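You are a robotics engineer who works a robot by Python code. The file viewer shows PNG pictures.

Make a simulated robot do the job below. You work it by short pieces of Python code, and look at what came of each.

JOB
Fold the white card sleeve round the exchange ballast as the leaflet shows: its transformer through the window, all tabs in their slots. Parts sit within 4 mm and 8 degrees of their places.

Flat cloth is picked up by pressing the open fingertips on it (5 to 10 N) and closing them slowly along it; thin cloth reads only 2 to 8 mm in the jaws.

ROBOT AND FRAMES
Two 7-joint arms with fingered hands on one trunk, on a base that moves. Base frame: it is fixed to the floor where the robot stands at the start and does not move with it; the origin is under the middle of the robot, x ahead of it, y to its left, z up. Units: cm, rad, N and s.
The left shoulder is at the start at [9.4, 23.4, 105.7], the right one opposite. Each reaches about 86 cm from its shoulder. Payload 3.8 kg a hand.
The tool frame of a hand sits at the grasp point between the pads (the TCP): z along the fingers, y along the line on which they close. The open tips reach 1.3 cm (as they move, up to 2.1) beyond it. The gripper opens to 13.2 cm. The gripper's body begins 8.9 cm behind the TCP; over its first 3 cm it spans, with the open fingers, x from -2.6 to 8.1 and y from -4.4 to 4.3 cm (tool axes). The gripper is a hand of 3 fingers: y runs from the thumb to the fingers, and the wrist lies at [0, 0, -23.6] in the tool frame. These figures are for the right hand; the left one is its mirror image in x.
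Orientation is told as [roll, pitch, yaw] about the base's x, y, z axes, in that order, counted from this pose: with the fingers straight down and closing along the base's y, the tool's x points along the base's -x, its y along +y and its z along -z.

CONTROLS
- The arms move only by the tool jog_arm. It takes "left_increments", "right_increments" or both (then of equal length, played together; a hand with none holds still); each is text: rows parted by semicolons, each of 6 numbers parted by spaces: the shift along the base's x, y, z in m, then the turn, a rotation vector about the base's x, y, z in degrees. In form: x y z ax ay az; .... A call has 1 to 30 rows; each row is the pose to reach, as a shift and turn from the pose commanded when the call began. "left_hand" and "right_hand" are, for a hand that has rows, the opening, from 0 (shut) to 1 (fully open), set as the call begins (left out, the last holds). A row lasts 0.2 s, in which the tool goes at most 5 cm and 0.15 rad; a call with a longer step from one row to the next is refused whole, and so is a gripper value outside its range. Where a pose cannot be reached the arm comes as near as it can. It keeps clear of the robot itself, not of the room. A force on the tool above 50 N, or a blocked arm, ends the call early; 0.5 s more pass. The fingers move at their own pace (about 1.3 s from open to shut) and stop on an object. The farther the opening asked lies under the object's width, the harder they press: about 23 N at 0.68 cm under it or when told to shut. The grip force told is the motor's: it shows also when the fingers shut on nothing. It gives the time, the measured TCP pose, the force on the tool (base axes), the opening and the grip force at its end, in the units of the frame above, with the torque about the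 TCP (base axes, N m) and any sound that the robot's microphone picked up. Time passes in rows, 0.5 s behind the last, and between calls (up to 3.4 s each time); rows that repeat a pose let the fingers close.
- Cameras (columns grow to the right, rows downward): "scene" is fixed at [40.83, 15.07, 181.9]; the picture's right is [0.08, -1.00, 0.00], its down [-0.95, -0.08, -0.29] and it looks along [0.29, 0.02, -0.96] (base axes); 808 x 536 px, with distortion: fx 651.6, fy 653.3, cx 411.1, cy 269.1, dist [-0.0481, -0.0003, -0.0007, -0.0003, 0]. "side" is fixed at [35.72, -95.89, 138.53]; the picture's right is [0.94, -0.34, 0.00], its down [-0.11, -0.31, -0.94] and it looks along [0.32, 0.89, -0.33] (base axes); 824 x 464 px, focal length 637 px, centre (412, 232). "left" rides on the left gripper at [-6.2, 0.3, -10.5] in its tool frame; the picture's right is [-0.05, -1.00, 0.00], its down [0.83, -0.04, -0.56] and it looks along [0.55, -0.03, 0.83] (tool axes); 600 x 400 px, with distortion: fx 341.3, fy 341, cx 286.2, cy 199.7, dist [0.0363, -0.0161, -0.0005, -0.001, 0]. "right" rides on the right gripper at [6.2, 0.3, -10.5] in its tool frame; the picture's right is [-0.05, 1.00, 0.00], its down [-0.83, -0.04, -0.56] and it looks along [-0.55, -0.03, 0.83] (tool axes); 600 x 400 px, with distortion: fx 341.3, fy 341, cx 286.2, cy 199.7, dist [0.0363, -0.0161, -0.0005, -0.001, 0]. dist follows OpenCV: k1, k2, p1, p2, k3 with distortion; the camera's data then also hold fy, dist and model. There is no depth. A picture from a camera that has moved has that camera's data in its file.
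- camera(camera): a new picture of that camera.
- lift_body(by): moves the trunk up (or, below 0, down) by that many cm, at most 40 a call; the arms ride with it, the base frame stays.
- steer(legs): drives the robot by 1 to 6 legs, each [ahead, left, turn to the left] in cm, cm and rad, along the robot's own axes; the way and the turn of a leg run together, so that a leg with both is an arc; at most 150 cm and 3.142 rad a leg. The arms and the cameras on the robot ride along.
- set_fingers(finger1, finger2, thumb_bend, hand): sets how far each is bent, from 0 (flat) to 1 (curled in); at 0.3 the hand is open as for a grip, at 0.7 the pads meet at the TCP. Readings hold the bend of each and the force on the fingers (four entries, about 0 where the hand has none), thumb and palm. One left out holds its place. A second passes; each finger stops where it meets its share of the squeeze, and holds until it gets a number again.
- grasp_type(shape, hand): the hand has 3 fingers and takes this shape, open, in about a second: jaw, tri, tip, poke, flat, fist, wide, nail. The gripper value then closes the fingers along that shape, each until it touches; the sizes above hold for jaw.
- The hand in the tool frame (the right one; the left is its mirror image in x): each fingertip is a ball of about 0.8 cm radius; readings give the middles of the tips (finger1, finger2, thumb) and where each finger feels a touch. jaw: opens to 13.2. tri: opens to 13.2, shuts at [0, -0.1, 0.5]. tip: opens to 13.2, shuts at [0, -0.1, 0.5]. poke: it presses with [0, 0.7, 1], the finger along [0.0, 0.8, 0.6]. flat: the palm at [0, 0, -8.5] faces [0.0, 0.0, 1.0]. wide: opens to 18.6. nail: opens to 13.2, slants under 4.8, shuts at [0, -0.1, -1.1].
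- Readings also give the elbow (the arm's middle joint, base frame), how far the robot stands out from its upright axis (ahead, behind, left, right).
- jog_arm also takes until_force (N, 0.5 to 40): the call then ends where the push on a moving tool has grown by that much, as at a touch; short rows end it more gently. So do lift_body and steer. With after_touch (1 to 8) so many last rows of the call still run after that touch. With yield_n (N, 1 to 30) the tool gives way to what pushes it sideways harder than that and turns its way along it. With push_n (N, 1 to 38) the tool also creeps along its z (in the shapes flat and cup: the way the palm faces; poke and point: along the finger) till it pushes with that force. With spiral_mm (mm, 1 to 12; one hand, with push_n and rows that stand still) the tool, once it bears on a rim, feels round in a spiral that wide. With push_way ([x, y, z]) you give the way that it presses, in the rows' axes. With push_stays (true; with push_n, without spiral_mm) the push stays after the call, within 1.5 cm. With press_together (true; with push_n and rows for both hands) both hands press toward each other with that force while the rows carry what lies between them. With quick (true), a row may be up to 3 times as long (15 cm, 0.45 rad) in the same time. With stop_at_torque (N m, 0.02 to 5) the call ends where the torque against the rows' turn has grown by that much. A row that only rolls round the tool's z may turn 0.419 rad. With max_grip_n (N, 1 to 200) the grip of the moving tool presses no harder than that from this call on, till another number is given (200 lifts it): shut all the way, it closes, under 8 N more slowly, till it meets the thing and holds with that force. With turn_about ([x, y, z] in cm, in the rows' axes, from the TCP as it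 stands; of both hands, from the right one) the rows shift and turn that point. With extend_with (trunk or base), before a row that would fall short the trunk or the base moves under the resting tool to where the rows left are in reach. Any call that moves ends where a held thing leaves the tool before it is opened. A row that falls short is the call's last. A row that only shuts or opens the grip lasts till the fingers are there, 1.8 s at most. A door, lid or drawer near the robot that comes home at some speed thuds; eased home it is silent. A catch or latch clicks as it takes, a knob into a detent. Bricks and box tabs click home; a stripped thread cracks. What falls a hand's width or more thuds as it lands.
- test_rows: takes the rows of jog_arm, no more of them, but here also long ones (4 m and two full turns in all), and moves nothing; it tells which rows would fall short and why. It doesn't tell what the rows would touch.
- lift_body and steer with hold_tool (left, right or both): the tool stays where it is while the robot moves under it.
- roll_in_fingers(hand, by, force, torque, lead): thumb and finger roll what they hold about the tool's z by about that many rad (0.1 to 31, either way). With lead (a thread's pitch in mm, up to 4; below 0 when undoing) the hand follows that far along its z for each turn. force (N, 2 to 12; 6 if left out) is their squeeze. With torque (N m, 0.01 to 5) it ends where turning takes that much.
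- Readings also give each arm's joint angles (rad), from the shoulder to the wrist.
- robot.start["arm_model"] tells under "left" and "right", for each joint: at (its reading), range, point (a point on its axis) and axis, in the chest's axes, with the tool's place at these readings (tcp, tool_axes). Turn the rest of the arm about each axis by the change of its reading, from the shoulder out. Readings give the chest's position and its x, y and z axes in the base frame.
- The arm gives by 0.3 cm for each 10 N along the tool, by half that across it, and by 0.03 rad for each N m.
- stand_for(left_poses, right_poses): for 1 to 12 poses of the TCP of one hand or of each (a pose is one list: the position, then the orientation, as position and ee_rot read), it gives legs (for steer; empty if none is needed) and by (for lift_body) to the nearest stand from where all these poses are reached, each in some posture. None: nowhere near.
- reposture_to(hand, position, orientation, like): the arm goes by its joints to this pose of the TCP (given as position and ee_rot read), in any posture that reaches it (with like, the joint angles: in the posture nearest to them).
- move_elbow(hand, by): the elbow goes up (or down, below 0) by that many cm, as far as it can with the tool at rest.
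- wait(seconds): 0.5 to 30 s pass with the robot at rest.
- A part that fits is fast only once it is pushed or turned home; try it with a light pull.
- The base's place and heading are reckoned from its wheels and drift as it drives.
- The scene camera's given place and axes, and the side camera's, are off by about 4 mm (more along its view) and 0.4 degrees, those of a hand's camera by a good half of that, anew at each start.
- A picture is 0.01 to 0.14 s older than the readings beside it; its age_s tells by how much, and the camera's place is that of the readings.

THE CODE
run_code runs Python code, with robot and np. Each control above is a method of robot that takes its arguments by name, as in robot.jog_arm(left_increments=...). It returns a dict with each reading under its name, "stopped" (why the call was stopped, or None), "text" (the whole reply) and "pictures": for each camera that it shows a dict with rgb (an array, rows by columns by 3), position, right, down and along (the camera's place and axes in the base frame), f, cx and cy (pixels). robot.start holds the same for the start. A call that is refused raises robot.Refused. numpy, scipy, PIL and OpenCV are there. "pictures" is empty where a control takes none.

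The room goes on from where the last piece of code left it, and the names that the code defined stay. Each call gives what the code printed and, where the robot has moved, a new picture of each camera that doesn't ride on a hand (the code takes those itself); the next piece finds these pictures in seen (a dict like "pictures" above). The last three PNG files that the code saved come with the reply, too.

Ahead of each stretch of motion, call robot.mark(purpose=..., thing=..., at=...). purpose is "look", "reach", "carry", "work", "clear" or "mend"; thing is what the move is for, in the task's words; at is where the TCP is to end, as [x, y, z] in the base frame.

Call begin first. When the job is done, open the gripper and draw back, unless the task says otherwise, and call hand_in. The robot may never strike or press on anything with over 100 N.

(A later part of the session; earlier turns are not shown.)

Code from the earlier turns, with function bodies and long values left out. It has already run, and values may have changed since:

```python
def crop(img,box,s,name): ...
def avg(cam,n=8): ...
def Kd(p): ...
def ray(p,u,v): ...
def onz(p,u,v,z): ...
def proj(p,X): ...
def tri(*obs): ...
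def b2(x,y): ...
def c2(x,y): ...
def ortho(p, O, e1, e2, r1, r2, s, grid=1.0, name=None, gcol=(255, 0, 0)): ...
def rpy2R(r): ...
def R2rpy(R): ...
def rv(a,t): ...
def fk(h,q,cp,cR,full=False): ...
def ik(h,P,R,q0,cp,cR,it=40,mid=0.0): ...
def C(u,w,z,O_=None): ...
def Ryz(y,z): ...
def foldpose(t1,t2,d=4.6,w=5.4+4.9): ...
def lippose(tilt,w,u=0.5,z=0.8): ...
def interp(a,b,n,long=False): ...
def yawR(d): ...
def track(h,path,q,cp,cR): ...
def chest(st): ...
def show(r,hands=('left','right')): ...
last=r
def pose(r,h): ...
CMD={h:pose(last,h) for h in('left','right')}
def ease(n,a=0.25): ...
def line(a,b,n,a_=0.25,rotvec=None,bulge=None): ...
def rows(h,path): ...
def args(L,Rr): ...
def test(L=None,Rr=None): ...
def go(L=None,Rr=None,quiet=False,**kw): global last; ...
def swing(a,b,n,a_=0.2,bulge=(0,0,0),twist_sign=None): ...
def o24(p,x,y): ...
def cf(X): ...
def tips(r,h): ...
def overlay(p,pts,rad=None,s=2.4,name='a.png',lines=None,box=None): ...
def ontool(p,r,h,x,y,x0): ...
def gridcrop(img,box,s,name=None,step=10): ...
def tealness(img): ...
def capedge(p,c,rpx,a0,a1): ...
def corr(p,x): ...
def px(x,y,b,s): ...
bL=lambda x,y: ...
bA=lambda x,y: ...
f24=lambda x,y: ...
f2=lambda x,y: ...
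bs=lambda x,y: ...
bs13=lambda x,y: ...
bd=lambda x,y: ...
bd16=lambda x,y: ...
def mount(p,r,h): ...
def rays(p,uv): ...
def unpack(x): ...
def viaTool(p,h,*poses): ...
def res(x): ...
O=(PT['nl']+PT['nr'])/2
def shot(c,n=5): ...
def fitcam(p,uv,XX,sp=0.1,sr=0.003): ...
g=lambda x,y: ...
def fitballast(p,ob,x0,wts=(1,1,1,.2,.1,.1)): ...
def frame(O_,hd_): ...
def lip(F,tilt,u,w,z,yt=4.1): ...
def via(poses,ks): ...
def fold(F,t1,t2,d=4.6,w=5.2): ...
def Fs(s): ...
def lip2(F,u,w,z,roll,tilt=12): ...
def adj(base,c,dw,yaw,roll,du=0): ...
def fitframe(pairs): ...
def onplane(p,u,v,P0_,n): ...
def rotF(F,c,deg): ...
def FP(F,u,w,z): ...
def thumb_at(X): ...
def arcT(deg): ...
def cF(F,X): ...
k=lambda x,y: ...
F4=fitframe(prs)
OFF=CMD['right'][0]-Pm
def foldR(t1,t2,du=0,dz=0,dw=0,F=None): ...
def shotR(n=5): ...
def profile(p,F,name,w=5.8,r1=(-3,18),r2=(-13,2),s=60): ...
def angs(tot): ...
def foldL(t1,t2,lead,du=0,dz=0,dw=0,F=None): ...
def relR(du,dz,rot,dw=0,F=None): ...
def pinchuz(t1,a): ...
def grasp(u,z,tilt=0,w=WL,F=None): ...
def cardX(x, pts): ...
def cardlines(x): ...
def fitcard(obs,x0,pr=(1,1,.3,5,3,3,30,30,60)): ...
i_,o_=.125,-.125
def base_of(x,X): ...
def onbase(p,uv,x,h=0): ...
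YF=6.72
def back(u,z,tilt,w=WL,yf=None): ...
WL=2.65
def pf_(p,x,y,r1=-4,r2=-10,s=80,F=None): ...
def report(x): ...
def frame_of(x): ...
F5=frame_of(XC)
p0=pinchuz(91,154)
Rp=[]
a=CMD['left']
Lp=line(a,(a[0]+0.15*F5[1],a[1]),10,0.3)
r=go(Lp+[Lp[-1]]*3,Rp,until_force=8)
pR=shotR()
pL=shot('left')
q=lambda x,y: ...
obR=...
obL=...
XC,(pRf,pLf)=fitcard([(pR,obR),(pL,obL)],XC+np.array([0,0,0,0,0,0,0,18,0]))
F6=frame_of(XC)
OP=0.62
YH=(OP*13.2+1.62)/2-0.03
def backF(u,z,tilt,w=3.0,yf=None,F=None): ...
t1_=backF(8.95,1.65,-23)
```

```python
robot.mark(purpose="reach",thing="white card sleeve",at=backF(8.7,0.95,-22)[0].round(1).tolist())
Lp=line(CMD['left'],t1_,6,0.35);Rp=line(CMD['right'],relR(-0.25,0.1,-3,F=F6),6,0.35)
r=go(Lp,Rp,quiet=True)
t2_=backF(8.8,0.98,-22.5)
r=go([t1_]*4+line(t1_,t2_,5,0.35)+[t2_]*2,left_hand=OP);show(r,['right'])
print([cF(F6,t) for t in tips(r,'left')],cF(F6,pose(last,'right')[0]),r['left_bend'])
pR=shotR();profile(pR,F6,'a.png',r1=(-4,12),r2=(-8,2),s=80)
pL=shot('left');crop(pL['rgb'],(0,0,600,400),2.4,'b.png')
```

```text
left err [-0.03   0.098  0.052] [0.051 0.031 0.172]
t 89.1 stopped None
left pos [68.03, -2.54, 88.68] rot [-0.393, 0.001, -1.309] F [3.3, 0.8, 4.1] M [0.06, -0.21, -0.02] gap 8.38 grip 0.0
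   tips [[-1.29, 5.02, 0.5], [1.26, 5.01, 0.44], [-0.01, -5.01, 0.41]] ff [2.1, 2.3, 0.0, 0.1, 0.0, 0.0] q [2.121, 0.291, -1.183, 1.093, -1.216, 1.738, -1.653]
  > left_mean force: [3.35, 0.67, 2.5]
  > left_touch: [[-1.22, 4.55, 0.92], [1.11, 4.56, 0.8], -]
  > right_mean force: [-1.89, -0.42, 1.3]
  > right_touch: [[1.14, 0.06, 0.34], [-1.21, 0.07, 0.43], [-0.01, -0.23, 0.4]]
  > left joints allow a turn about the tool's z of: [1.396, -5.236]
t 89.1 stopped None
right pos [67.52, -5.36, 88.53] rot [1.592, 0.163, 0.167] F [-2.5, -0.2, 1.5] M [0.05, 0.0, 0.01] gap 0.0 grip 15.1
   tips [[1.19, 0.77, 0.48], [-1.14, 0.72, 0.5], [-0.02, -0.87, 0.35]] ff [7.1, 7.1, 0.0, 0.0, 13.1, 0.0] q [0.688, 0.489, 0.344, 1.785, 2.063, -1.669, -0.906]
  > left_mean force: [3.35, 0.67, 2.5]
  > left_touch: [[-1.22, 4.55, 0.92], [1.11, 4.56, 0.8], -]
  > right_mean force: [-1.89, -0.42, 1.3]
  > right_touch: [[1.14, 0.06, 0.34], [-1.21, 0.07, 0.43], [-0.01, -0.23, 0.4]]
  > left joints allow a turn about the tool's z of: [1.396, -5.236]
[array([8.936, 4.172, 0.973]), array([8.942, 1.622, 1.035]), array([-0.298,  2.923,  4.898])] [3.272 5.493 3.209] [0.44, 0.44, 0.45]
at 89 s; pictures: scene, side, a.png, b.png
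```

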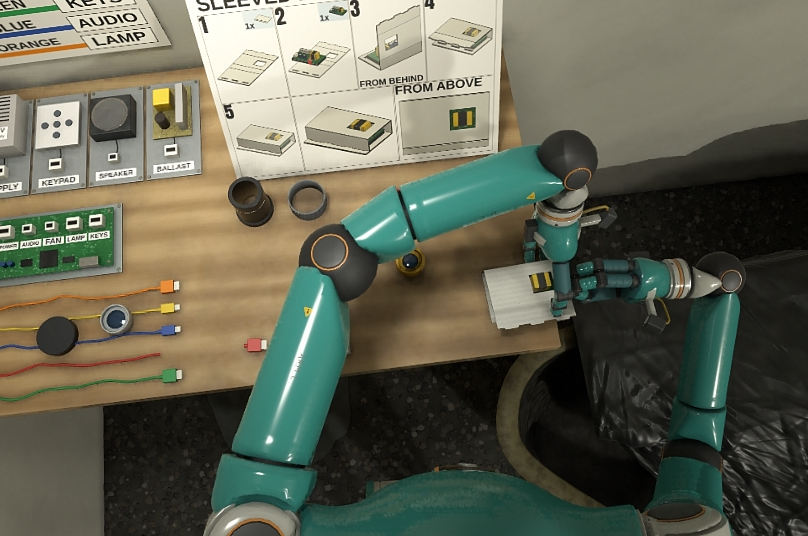

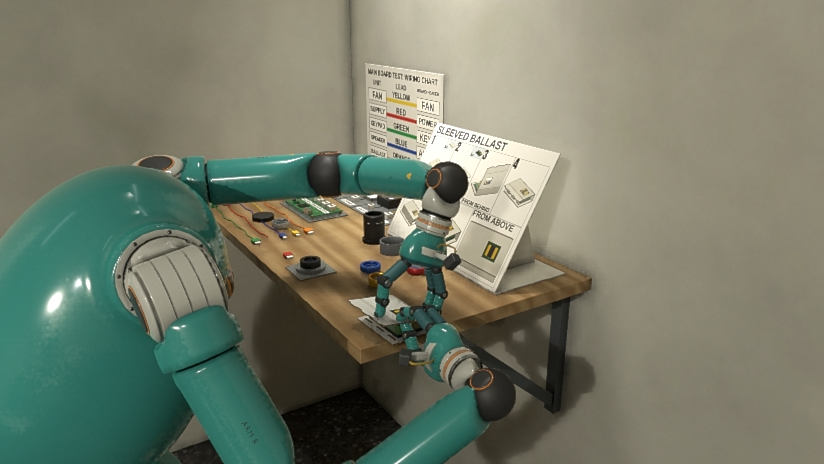

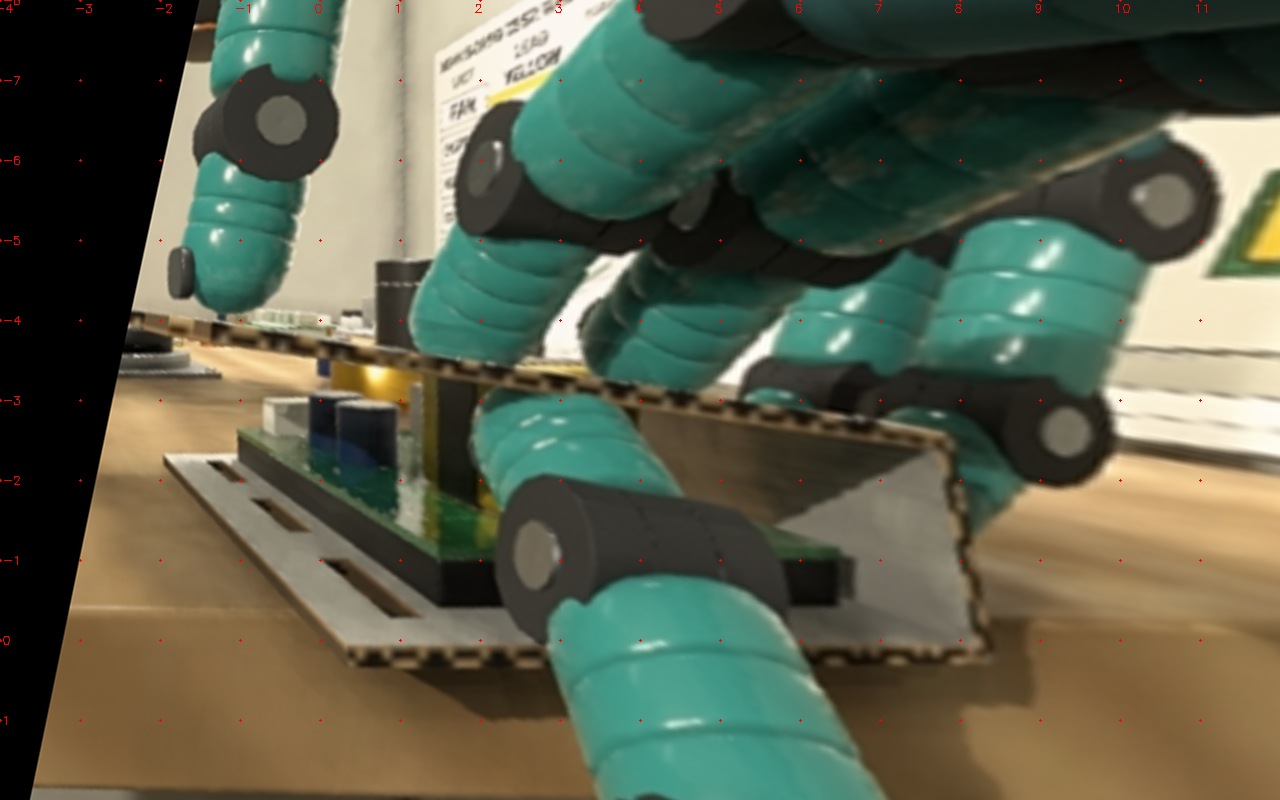

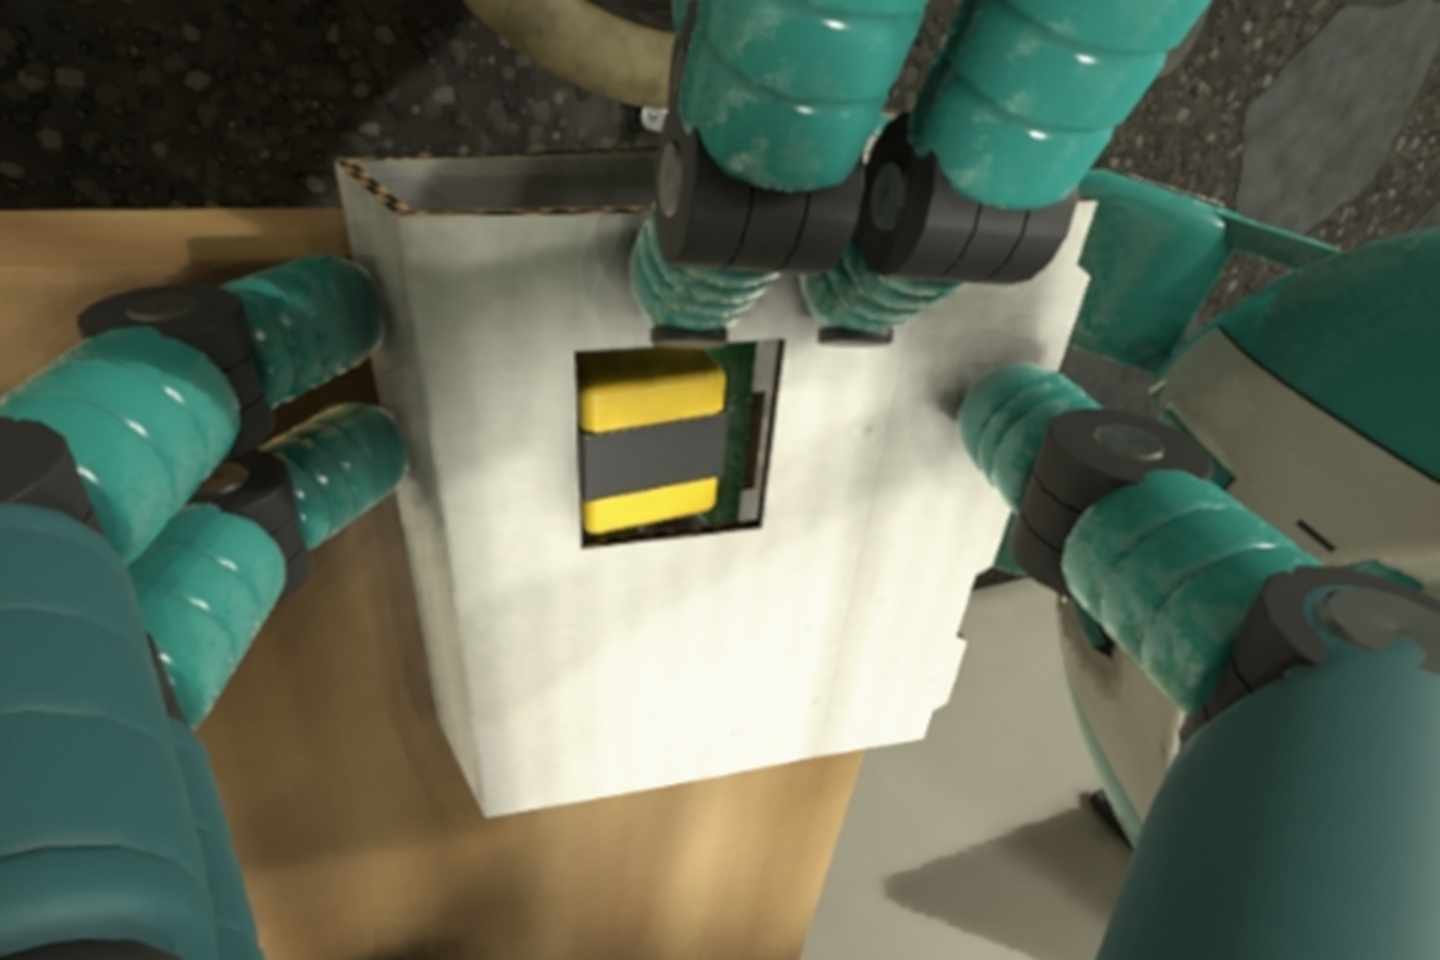

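```python
q=lambda x,y:pf_(pR,x,y,r2=-8,F=F6)
obR=[(q(346,648),(0,0,5.8,i_)),(q(347,668),(0,0,5.8,o_)),(q(164,457),(0,0,-5.8,i_)),(q(388,617),(0,.96,4.98,i_)),(q(418,617),(0,1.41,4.98,i_)),(q(323,561),(0,.96,2.6,i_)),(q(207,462),(0,.96,-4.98,i_)),(q(982,655),(0,7.95,5.8,0)),(q(944,442),(2,10.72,5.8,0)),(q(222,331),(3,20,5.8,0))]
obL=[(f24(400,215),(2,10.72,5.8,o_)),(f24(488,817),(2,10.72,-5.8,o_)),(f24(1097,202),(3,20,5.8,o_)),(f24(923,738),(3,20,-5.8,o_)),(f24(575,352),(2,12.6,3.98,o_)),(f24(785,338),(2,15.6,3.98,o_)),(f24(761,528),(2,15.6,.63,o_)),(f24(582,549),(2,12.6,.63,o_)),(f24(342,160),(0,7.95,5.8,0))]
XC,(pRf,pLf)=fitcard([(pR,obR),(pL,obL)],XC);report(XC)
print('ballast',onbase(pRf,q(441,606),XC),onbase(pRf,q(237,431),XC,.73),onbase(pRf,q(838,605),XC),[onbase(pLf,f24(x,y),XC,3.15) for x,y in[(725,411),(718,476),(582,435),(586,501)]])
```

```text
du dw dz yaw roll pitch t1 t2 t3 [ 0.1   0.05 -0.1   5.3  -0.15 -0.02 98.76 72.58  0.35] rms 1.03 [array([ 0.02, -0.01, -0.04]), array([-0.04,  0.01,  0.03])]
front L [-0.42 -5.35 -0.36]; front R [ 0.51  4.7  -0.34]; h1 L [ 7.49 -6.09 -0.37]; h1 R [ 8.43  3.97 -0.34]; h2 [8.09 4.89 2.52]; pinch [3.68 5.3  3.2 ]; h3 [1.2  2.97 3.54]; 
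ballast [1.906 4.494 0.   ] [ 1.918 -5.56   0.73 ] [ 7.629  4.443 -0.   ] [array([3.401, 2.769, 3.15 ]), array([3.427, 1.6  , 3.15 ]), array([5.613, 2.76 , 3.15 ]), array([5.581, 1.609, 3.15 ])]
at 89 s; pictures: none, as the robot has not moved
```

```python
t3_=backF(8.52,0.98,-21.5);t4_=backF(8.52,0.98,-15)
Lp=line(CMD['left'],t3_,4,0.4)+line(t3_,t4_,8,0.3)
b1=relR(0.33,0.0,0,F=F6);b2=relR(0.30,0.22,-4,F=F6);Rp=line(CMD['right'],b1,4,0.4)+line(b1,b2,8,0.3)
robot.mark(purpose="work",thing="white card sleeve",at=backF(8.52,0.98,-9)[0].round(1).tolist())
r=go(Lp+[Lp[-1]]*2,Rp,until_force=15)
print([cF(F6,t) for t in tips(r,'left')],cF(F6,pose(last,'right')[0]),r['left_bend'])
pR=shotR();profile(pR,F6,'a.png',r1=(-4,12),r2=(-8,2),s=80)
pL=shot('left');crop(pL['rgb'],(0,0,600,400),2.4,'b.png')
```

```text
left err [0.119 0.188 0.205] [-0.498  0.531  0.342]
right err [-0.133 -0.402 -0.293] [-0.221 -0.503 -0.013]
t 92.4 stopped None
left pos [67.65, -2.59, 88.25] rot [-0.273, -0.006, -1.306] F [4.1, 0.8, 4.2] M [0.0, 0.14, 0.08] gap 8.27 grip 2.6
   tips [[-1.29, 5.09, 0.45], [1.2, 5.12, 0.5], [-0.04, -4.74, 0.42]] ff [1.5, 1.4, 0.0, 0.0, 3.6, 0.0] q [2.135, 0.325, -1.225, 1.23, -1.278, 1.663, -1.564]
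right pos [67.79, -5.35, 88.61] rot [1.574, 0.228, 0.168] F [-5.1, -0.9, -4.5] M [-0.03, -0.06, 0.03] gap 0.0 grip 14.9
   tips [[1.24, 0.49, 0.43], [-1.14, 0.72, 0.5], [0.0, -0.98, 0.47]] ff [4.0, 7.5, 0.0, 0.0, 15.9, 0.0] q [0.691, 0.504, 0.326, 1.77, 2.059, -1.667, -0.852]
  > left_mean force: [4.5, 0.99, 4.52]
  > left_touch: [[-1.2, 4.4, 0.62], [1.0, 4.4, 0.66], [0.07, -4.6, 0.99]]
  > right_mean force: [-4.57, -1.13, -3.92]
  > right_touch: [[1.11, -0.12, 0.38], [-1.16, 0.24, 0.5], [0.12, -0.35, 0.35]]
  > left joints allow a turn about the tool's z of: [1.396, -5.236]
  > right joints allow a turn about the tool's z of: [4.363, -2.269]
[array([8.894, 4.121, 1.131]), array([8.895, 1.631, 1.059]), array([-0.571,  2.911,  3.802])] [3.535 5.553 3.289] [0.44, 0.44, 0.46]
at 92 s; pictures: scene, side, a.png, b.png
```

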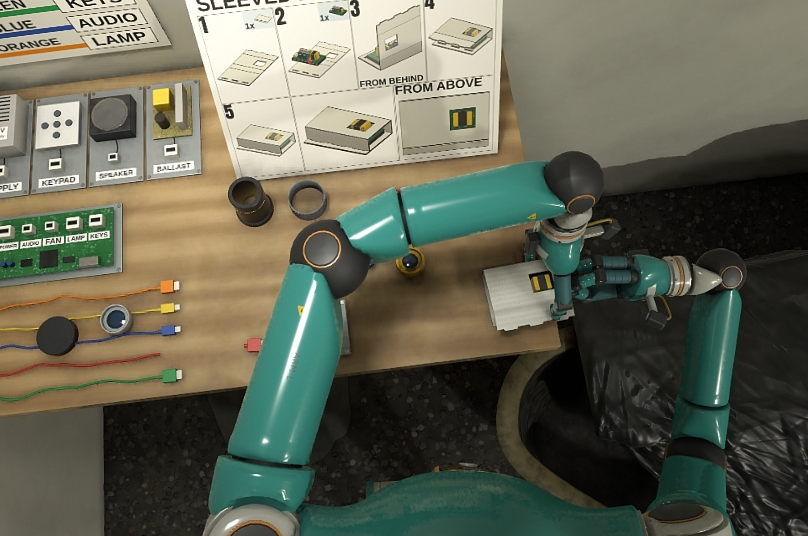

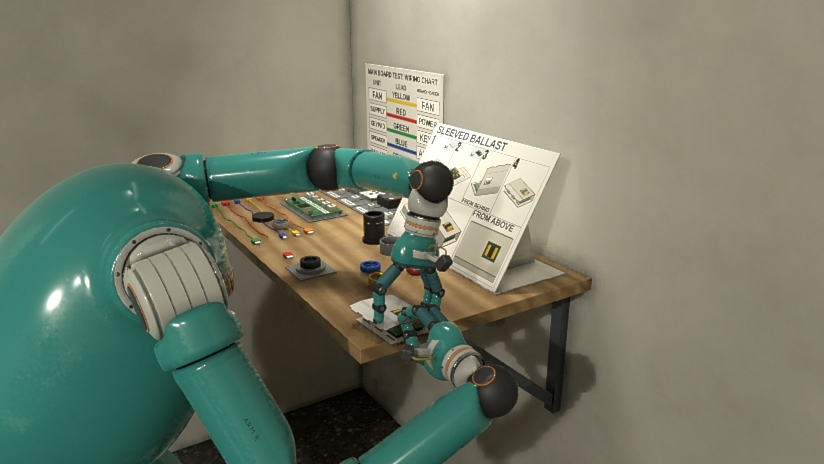

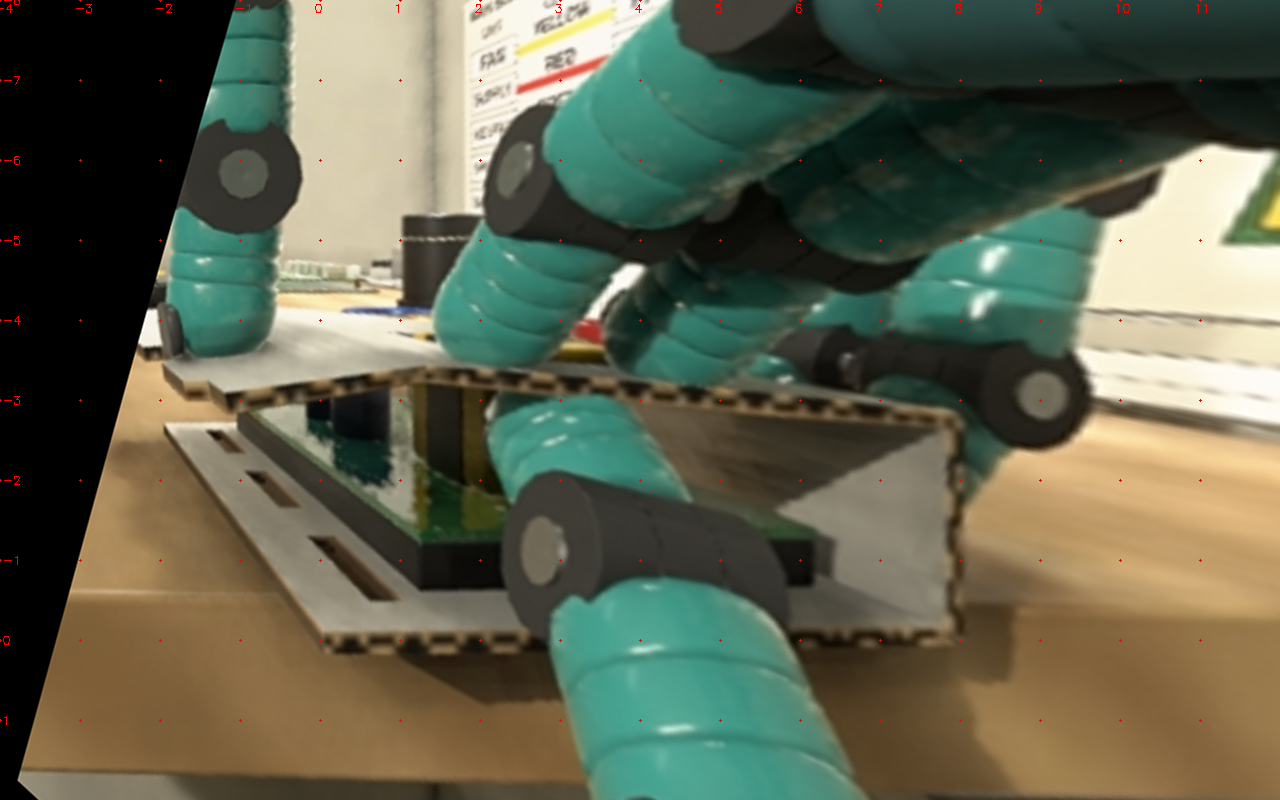

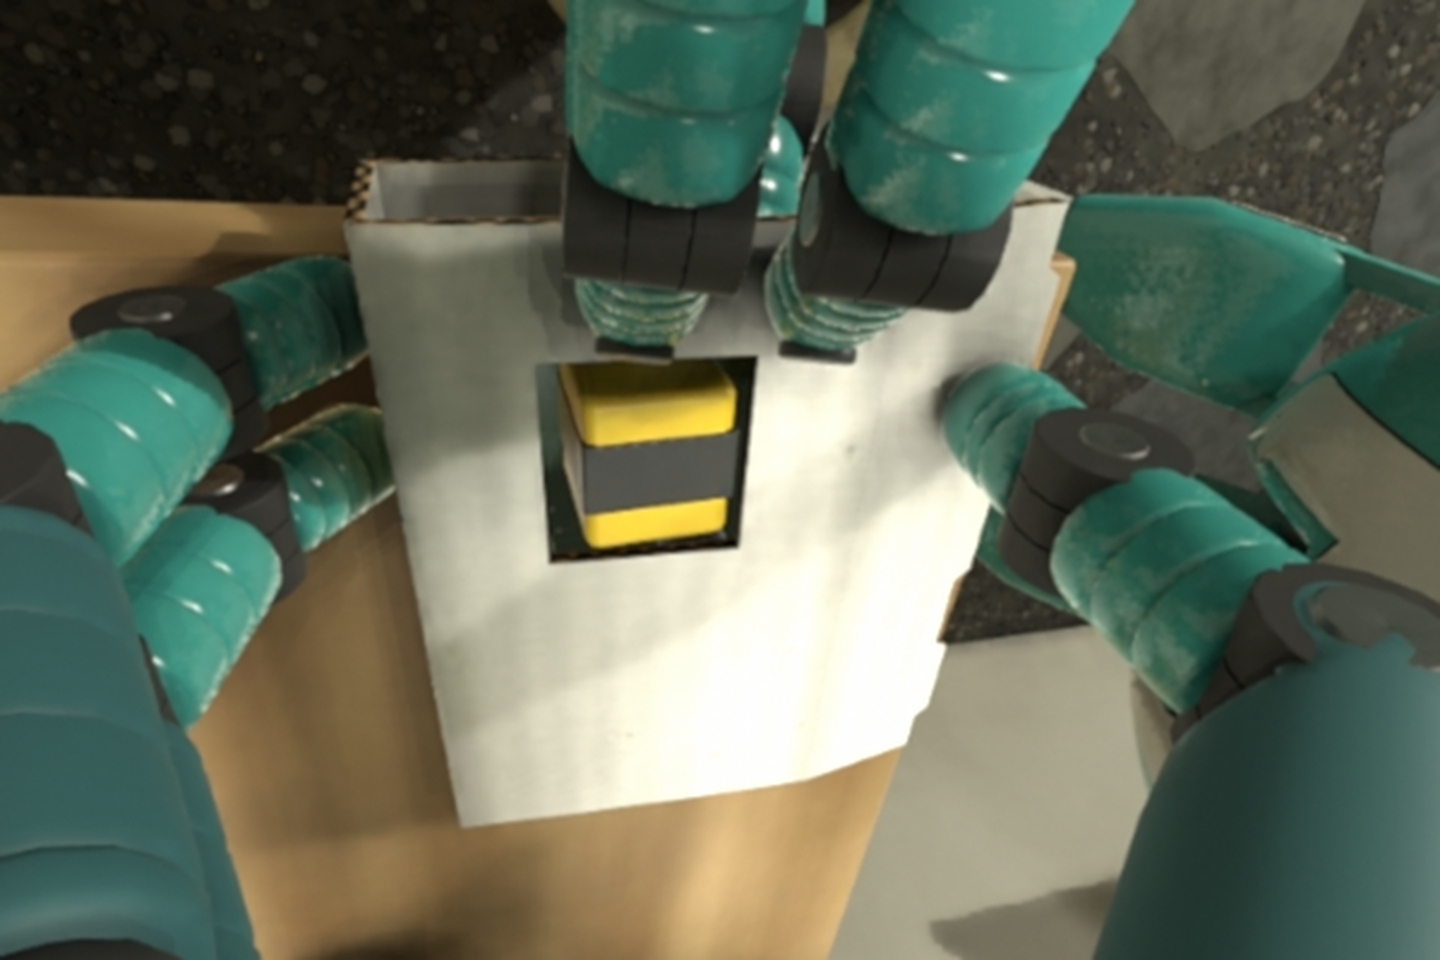

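```python
t5_=backF(8.55,0.85,-7.5)
Lp=line(CMD['left'],t5_,9,0.3);Rp=line(CMD['right'],relR(-0.1,-0.1,2,F=F6),9,0.3)
r=go(Lp+[Lp[-1]]*2,Rp,until_force=15)
print([cF(F6,t) for t in tips(r,'left')],cF(F6,pose(last,'right')[0]),r['left_bend'])
pR=shotR();profile(pR,F6,'a.png',r1=(-4,12),r2=(-8,2),s=80)
pL=shot('left');crop(pL['rgb'],(0,0,600,400),2.4,'b.png')
```

```text
left err [0.042 0.149 0.097] [-0.358  0.682 -0.059]
right err [ 0.054 -0.266 -0.403] [-0.103 -0.264 -0.037]
t 95.1 stopped None
left pos [67.42, -2.67, 87.4] rot [-0.144, -0.003, -1.313] F [2.4, 1.0, 7.4] M [-0.06, 0.1, -0.07] gap 8.26 grip 5.2
   tips [[-1.22, 5.01, 0.49], [1.17, 5.01, 0.48], [0.03, -4.85, 0.41]] ff [2.2, 2.4, 0.0, 0.0, 5.6, 0.0] q [2.157, 0.337, -1.264, 1.346, -1.367, 1.616, -1.482]
right pos [67.88, -5.24, 88.4] rot [1.58, 0.197, 0.169] F [-1.7, -1.3, -6.8] M [-0.03, -0.15, 0.09] gap 0.0 grip 14.8
   tips [[1.2, 0.39, 0.43], [-1.23, 0.8, 0.55], [0.0, -0.98, 0.47]] ff [2.1, 8.8, 0.1, 0.1, 17.7, 0.0] q [0.689, 0.496, 0.33, 1.77, 2.056, -1.672, -0.885]
  > left_mean force: [2.82, 1.28, 7.35]
  > left_touch: [[-1.27, 4.36, 0.6], [1.16, 4.38, 0.61], [0.02, -4.24, 0.84]]
  > right_mean force: [-2.35, -1.66, -6.22]
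  > right_touch: [[0.94, -0.24, 0.35], [-1.34, 0.28, 0.47], [0.15, -0.46, 0.39]]
  > left joints allow a turn about the tool's z of: [1.396, -5.236]
  > right joints allow a turn about the tool's z of: [4.538, -2.269]
[array([8.75 , 4.096, 0.878]), array([8.754, 1.706, 0.881]), array([-0.995,  2.831,  2.369])] [3.651 5.469 3.079] [0.44, 0.45, 0.46]
at 95 s; pictures: scene, side, a.png, b.png
```

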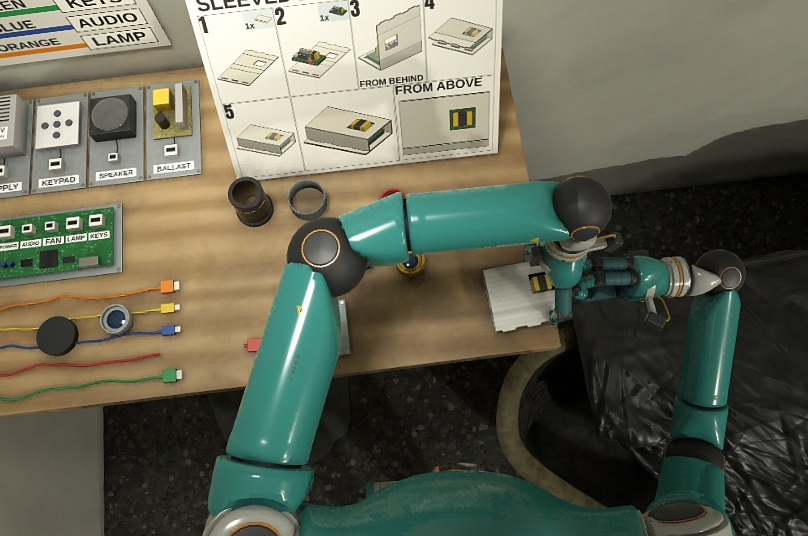

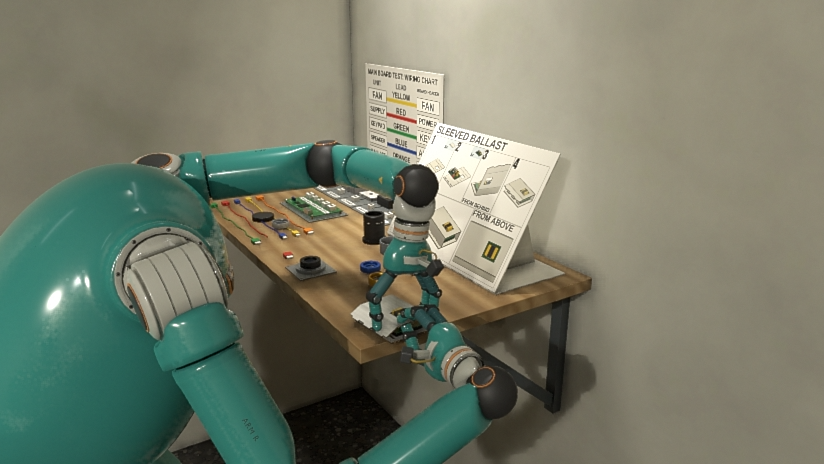

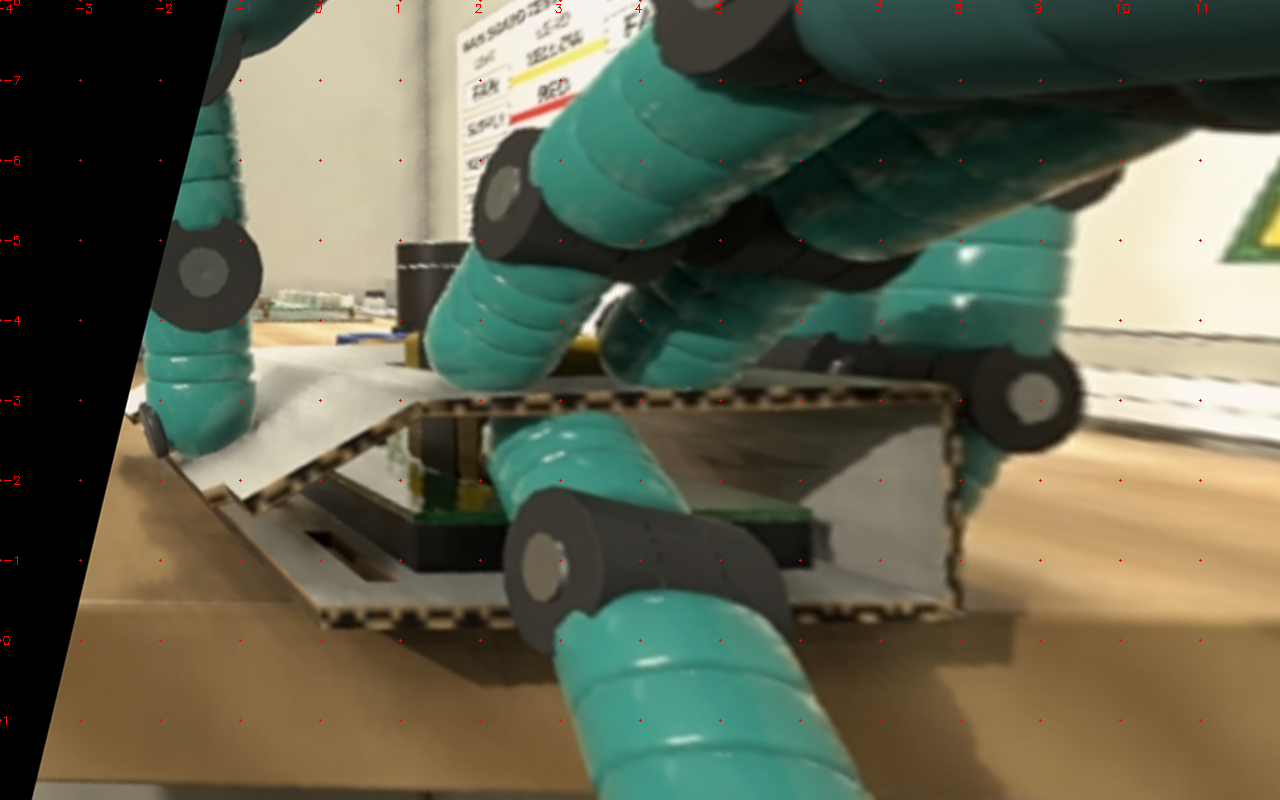

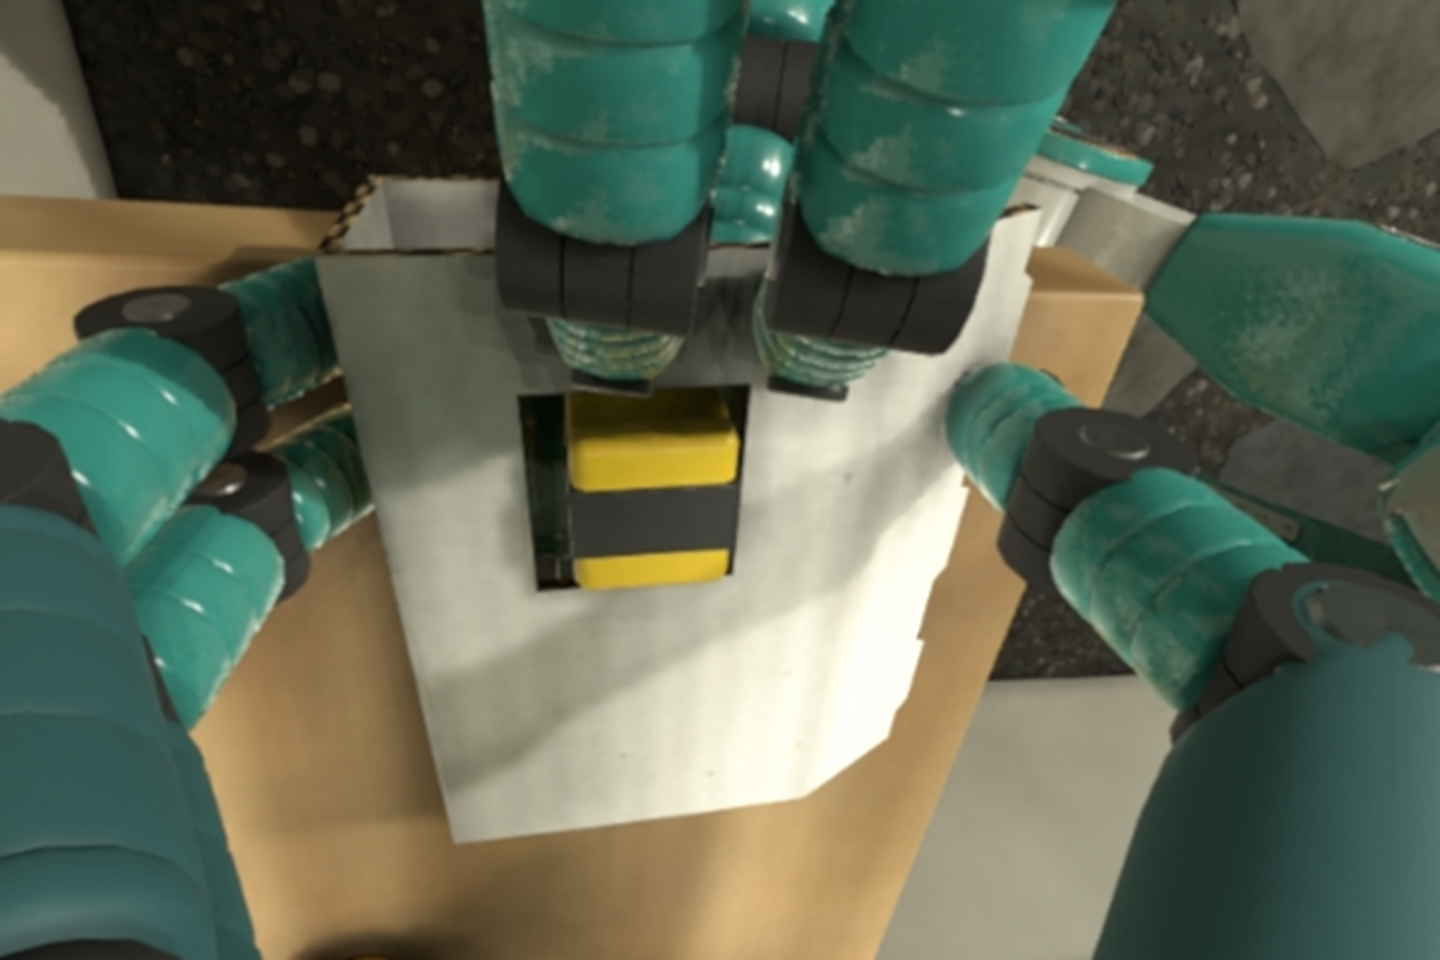

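```python
OP=0.56;YH=(OP*13.2+1.62)/2-0.03
t6_=backF(8.58,0.78,-5.0)
Lp=line(CMD['left'],t6_,3,0);Rp=line(CMD['right'],relR(-0.05,0.05,2,F=F6),3,0)
r=go(Lp+[Lp[-1]]*3,Rp,left_hand=OP)
print([cF(F6,t) for t in tips(r,'left')],cF(F6,pose(last,'right')[0]),r['left_bend'])
pR=shotR();profile(pR,F6,'a.png',r1=(-4,12),r2=(-8,2),s=80)
pL=shot('left');crop(pL['rgb'],(0,0,600,400),2.4,'b.png')
```

```text
left err [-0.035 -0.019  0.2  ] [-0.364  0.481 -0.116]
right err [ 0.062 -0.314 -0.203] [ 0.244 -0.334 -0.13 ]
t 96.4 stopped None
left pos [67.71, -2.74, 87.19] rot [-0.097, -0.004, -1.314] F [0.7, -0.6, 6.3] M [-0.05, 0.15, -0.04] gap 7.87 grip 5.2
   tips [[-1.22, 4.76, 0.46], [1.16, 4.91, 0.59], [-0.02, -4.66, 0.43]] ff [1.2, 1.0, 0.0, 0.0, 5.0, 0.0] q [2.164, 0.34, -1.281, 1.374, -1.398, 1.602, -1.459]
right pos [67.84, -5.3, 88.65] rot [1.589, 0.16, 0.169] F [0.5, 1.4, -6.0] M [-0.04, -0.11, 0.13] gap 0.02 grip 14.3
   tips [[1.25, 0.53, 0.37], [-1.23, 0.8, 0.55], [0.0, -0.98, 0.47]] ff [1.9, 8.6, 0.1, 0.0, 17.7, 0.1] q [0.691, 0.487, 0.337, 1.772, 2.056, -1.672, -0.916]
  > left_mean force: [0.36, 0.03, 6.89]
  > left_touch: [[-1.19, 4.09, 0.6], [1.1, 4.1, 0.49], [-0.01, -4.06, 0.87]]
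  > right_mean force: [-0.89, 0.44, -6.46]
  > right_touch: [[1.02, -0.2, 0.39], [-1.27, 0.29, 0.45], [0.17, -0.28, 0.38]]
  > left joints allow a turn about the tool's z of: [1.571, -5.236]
  > right joints allow a turn about the tool's z of: [4.538, -2.094]
[array([8.817, 4.242, 0.955]), array([8.958, 1.863, 0.801]), array([-0.554,  3.02 ,  1.892])] [3.597 5.517 3.329] [0.46, 0.46, 0.46]
at 96 s; pictures: scene, side, a.png, b.png
```

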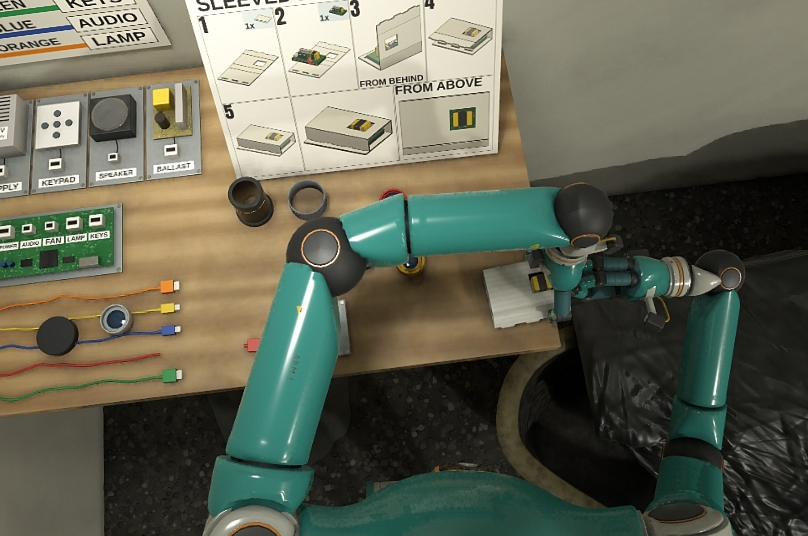

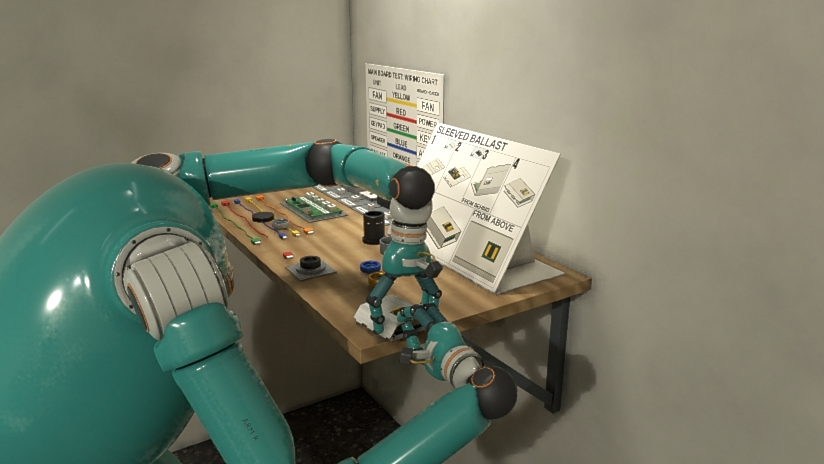

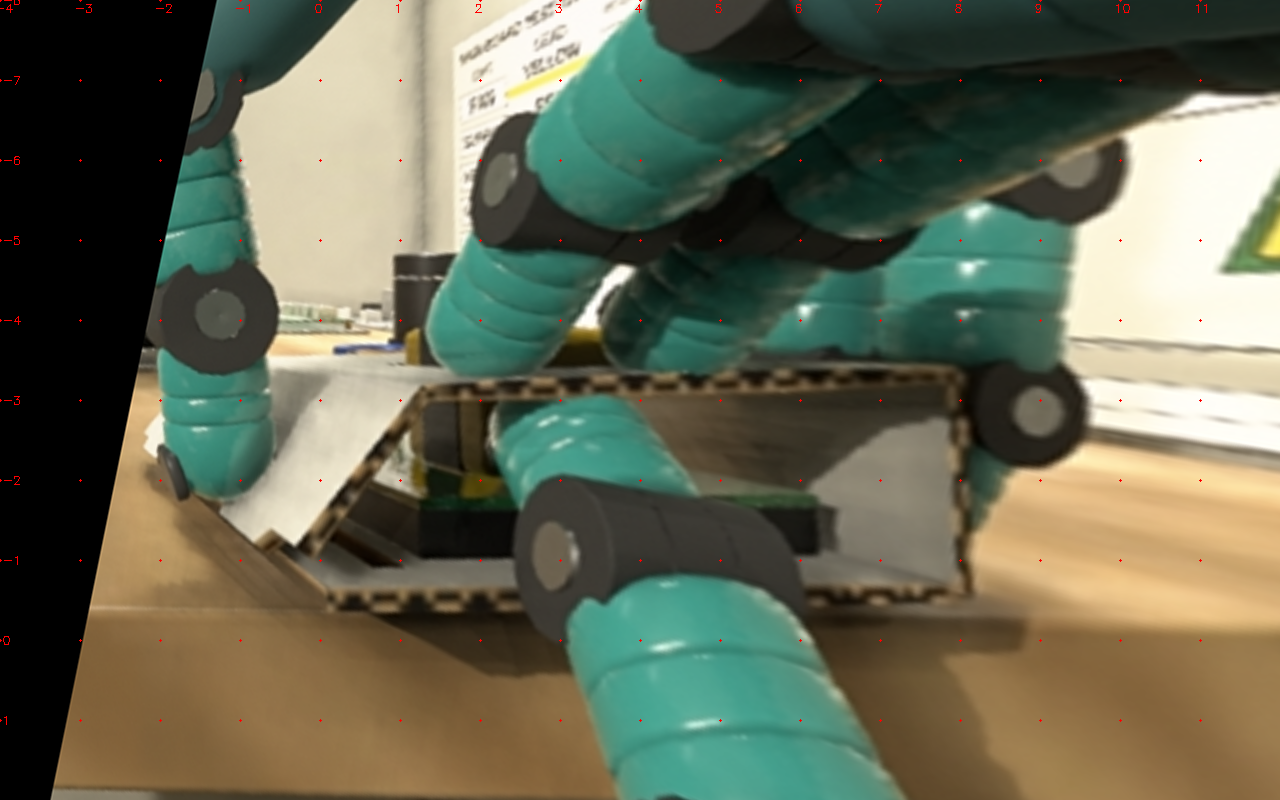

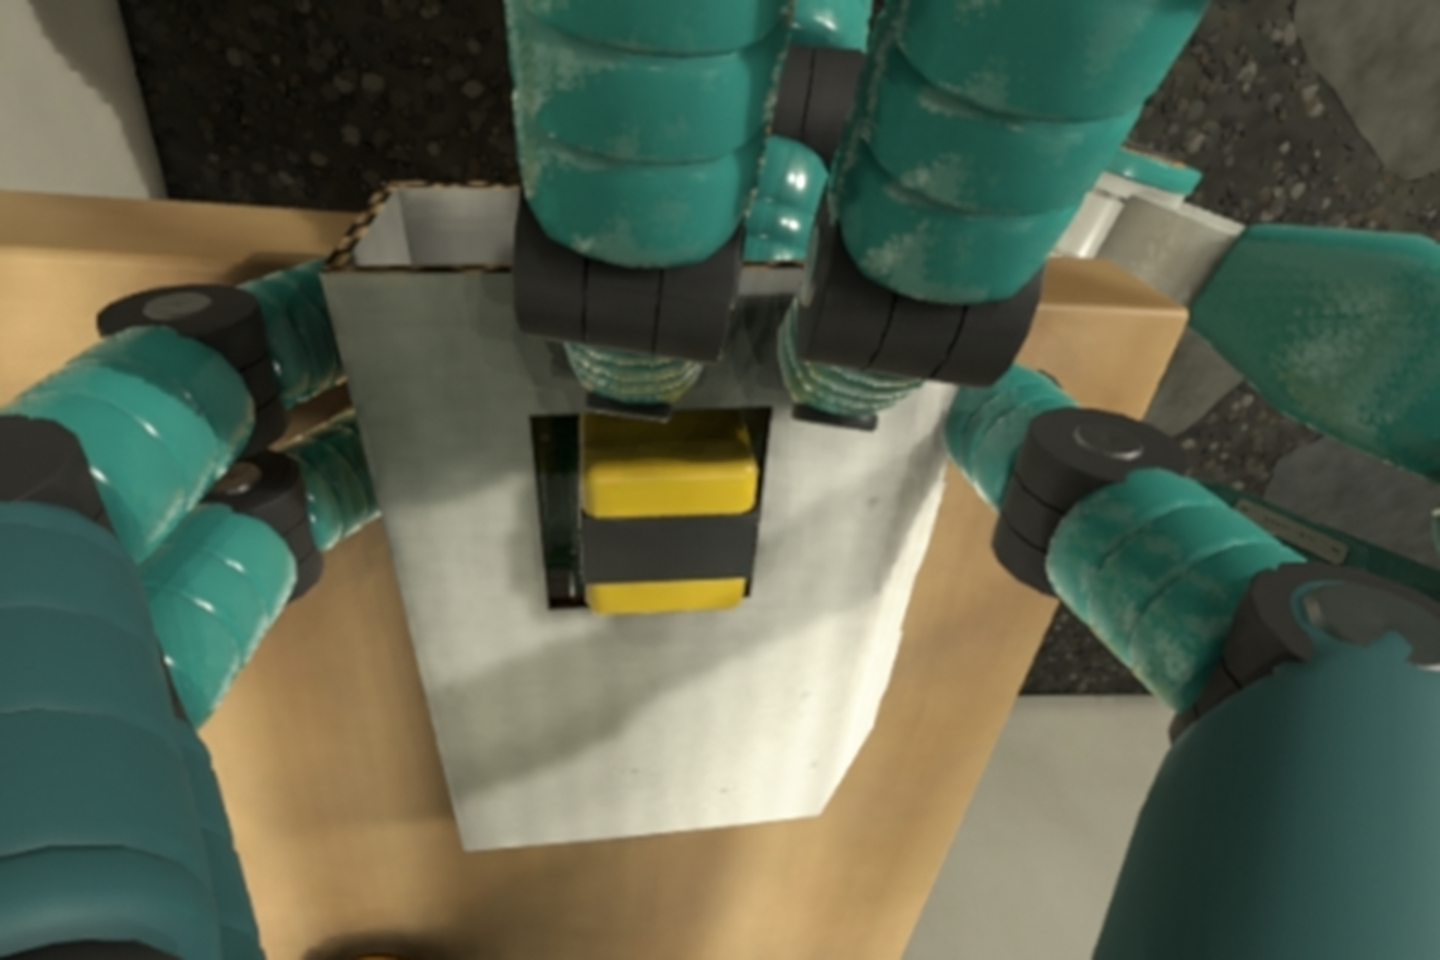

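```python
t7_=backF(8.52,0.74,-7.3)
Lp=line(CMD['left'],t7_,5,0.4);Rp=line(CMD['right'],relR(0.05,-0.42,0,F=F6),5,0.4)
r=go(Lp+[Lp[-1]]*3,Rp)
print([cF(F6,t) for t in tips(r,'left')],cF(F6,pose(last,'right')[0]),r['left_bend'])
pR=shotR();profile(pR,F6,'a.png',r1=(-4,12),r2=(-8,2),s=80)
pL=shot('left');crop(pL['rgb'],(0,0,600,400),2.4,'b.png')
```

```text
left err [-0.105  0.097 -0.076] [-0.163  0.17  -0.115]
right err [-0.056 -0.276 -0.113] [ 0.356 -0.315 -0.148]
t 98.5 stopped None
left pos [67.62, -2.63, 87.05] rot [-0.131, -0.002, -1.314] F [0.1, -2.1, 0.0] M [-0.06, 0.1, -0.04] gap 7.39 grip 1.3
   tips [[-1.18, 4.5, 0.5], [1.2, 4.44, 0.49], [-0.02, -4.66, 0.43]] ff [1.1, 1.1, 0.0, 0.1, 3.1, 0.0] q [2.154, 0.337, -1.274, 1.346, -1.379, 1.611, -1.484]
right pos [67.77, -5.25, 88.32] rot [1.591, 0.16, 0.169] F [-0.4, 1.9, -1.4] M [0.05, -0.13, 0.02] gap 0.08 grip 15.0
   tips [[1.24, 0.64, 0.58], [-1.23, 0.8, 0.55], [0.02, -0.82, 0.29]] ff [2.9, 9.8, 0.1, 0.0, 13.7, 0.0] q [0.686, 0.483, 0.337, 1.763, 2.054, -1.676, -0.929]
  > left_mean force: [-0.48, -1.49, 0.16]
  > left_touch: [[-1.19, 3.83, 0.44], [1.15, 3.78, 0.55], [0.02, -4.0, 0.81]]
  > right_mean force: [0.27, 1.67, -0.23]
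  > right_touch: [[1.08, 0.0, 0.4], [-1.15, 0.26, 0.53], [0.07, -0.16, 0.45]]
  > left joints allow a turn about the tool's z of: [1.396, -5.236]
  > right joints allow a turn about the tool's z of: [4.538, -2.094]
[array([8.461, 4.071, 0.647]), array([8.407, 1.69 , 0.66 ]), array([-0.609,  2.89 ,  1.911])] [3.542 5.451 2.999] [0.48, 0.48, 0.48]
at 99 s; pictures: scene, side, a.png, b.png
```

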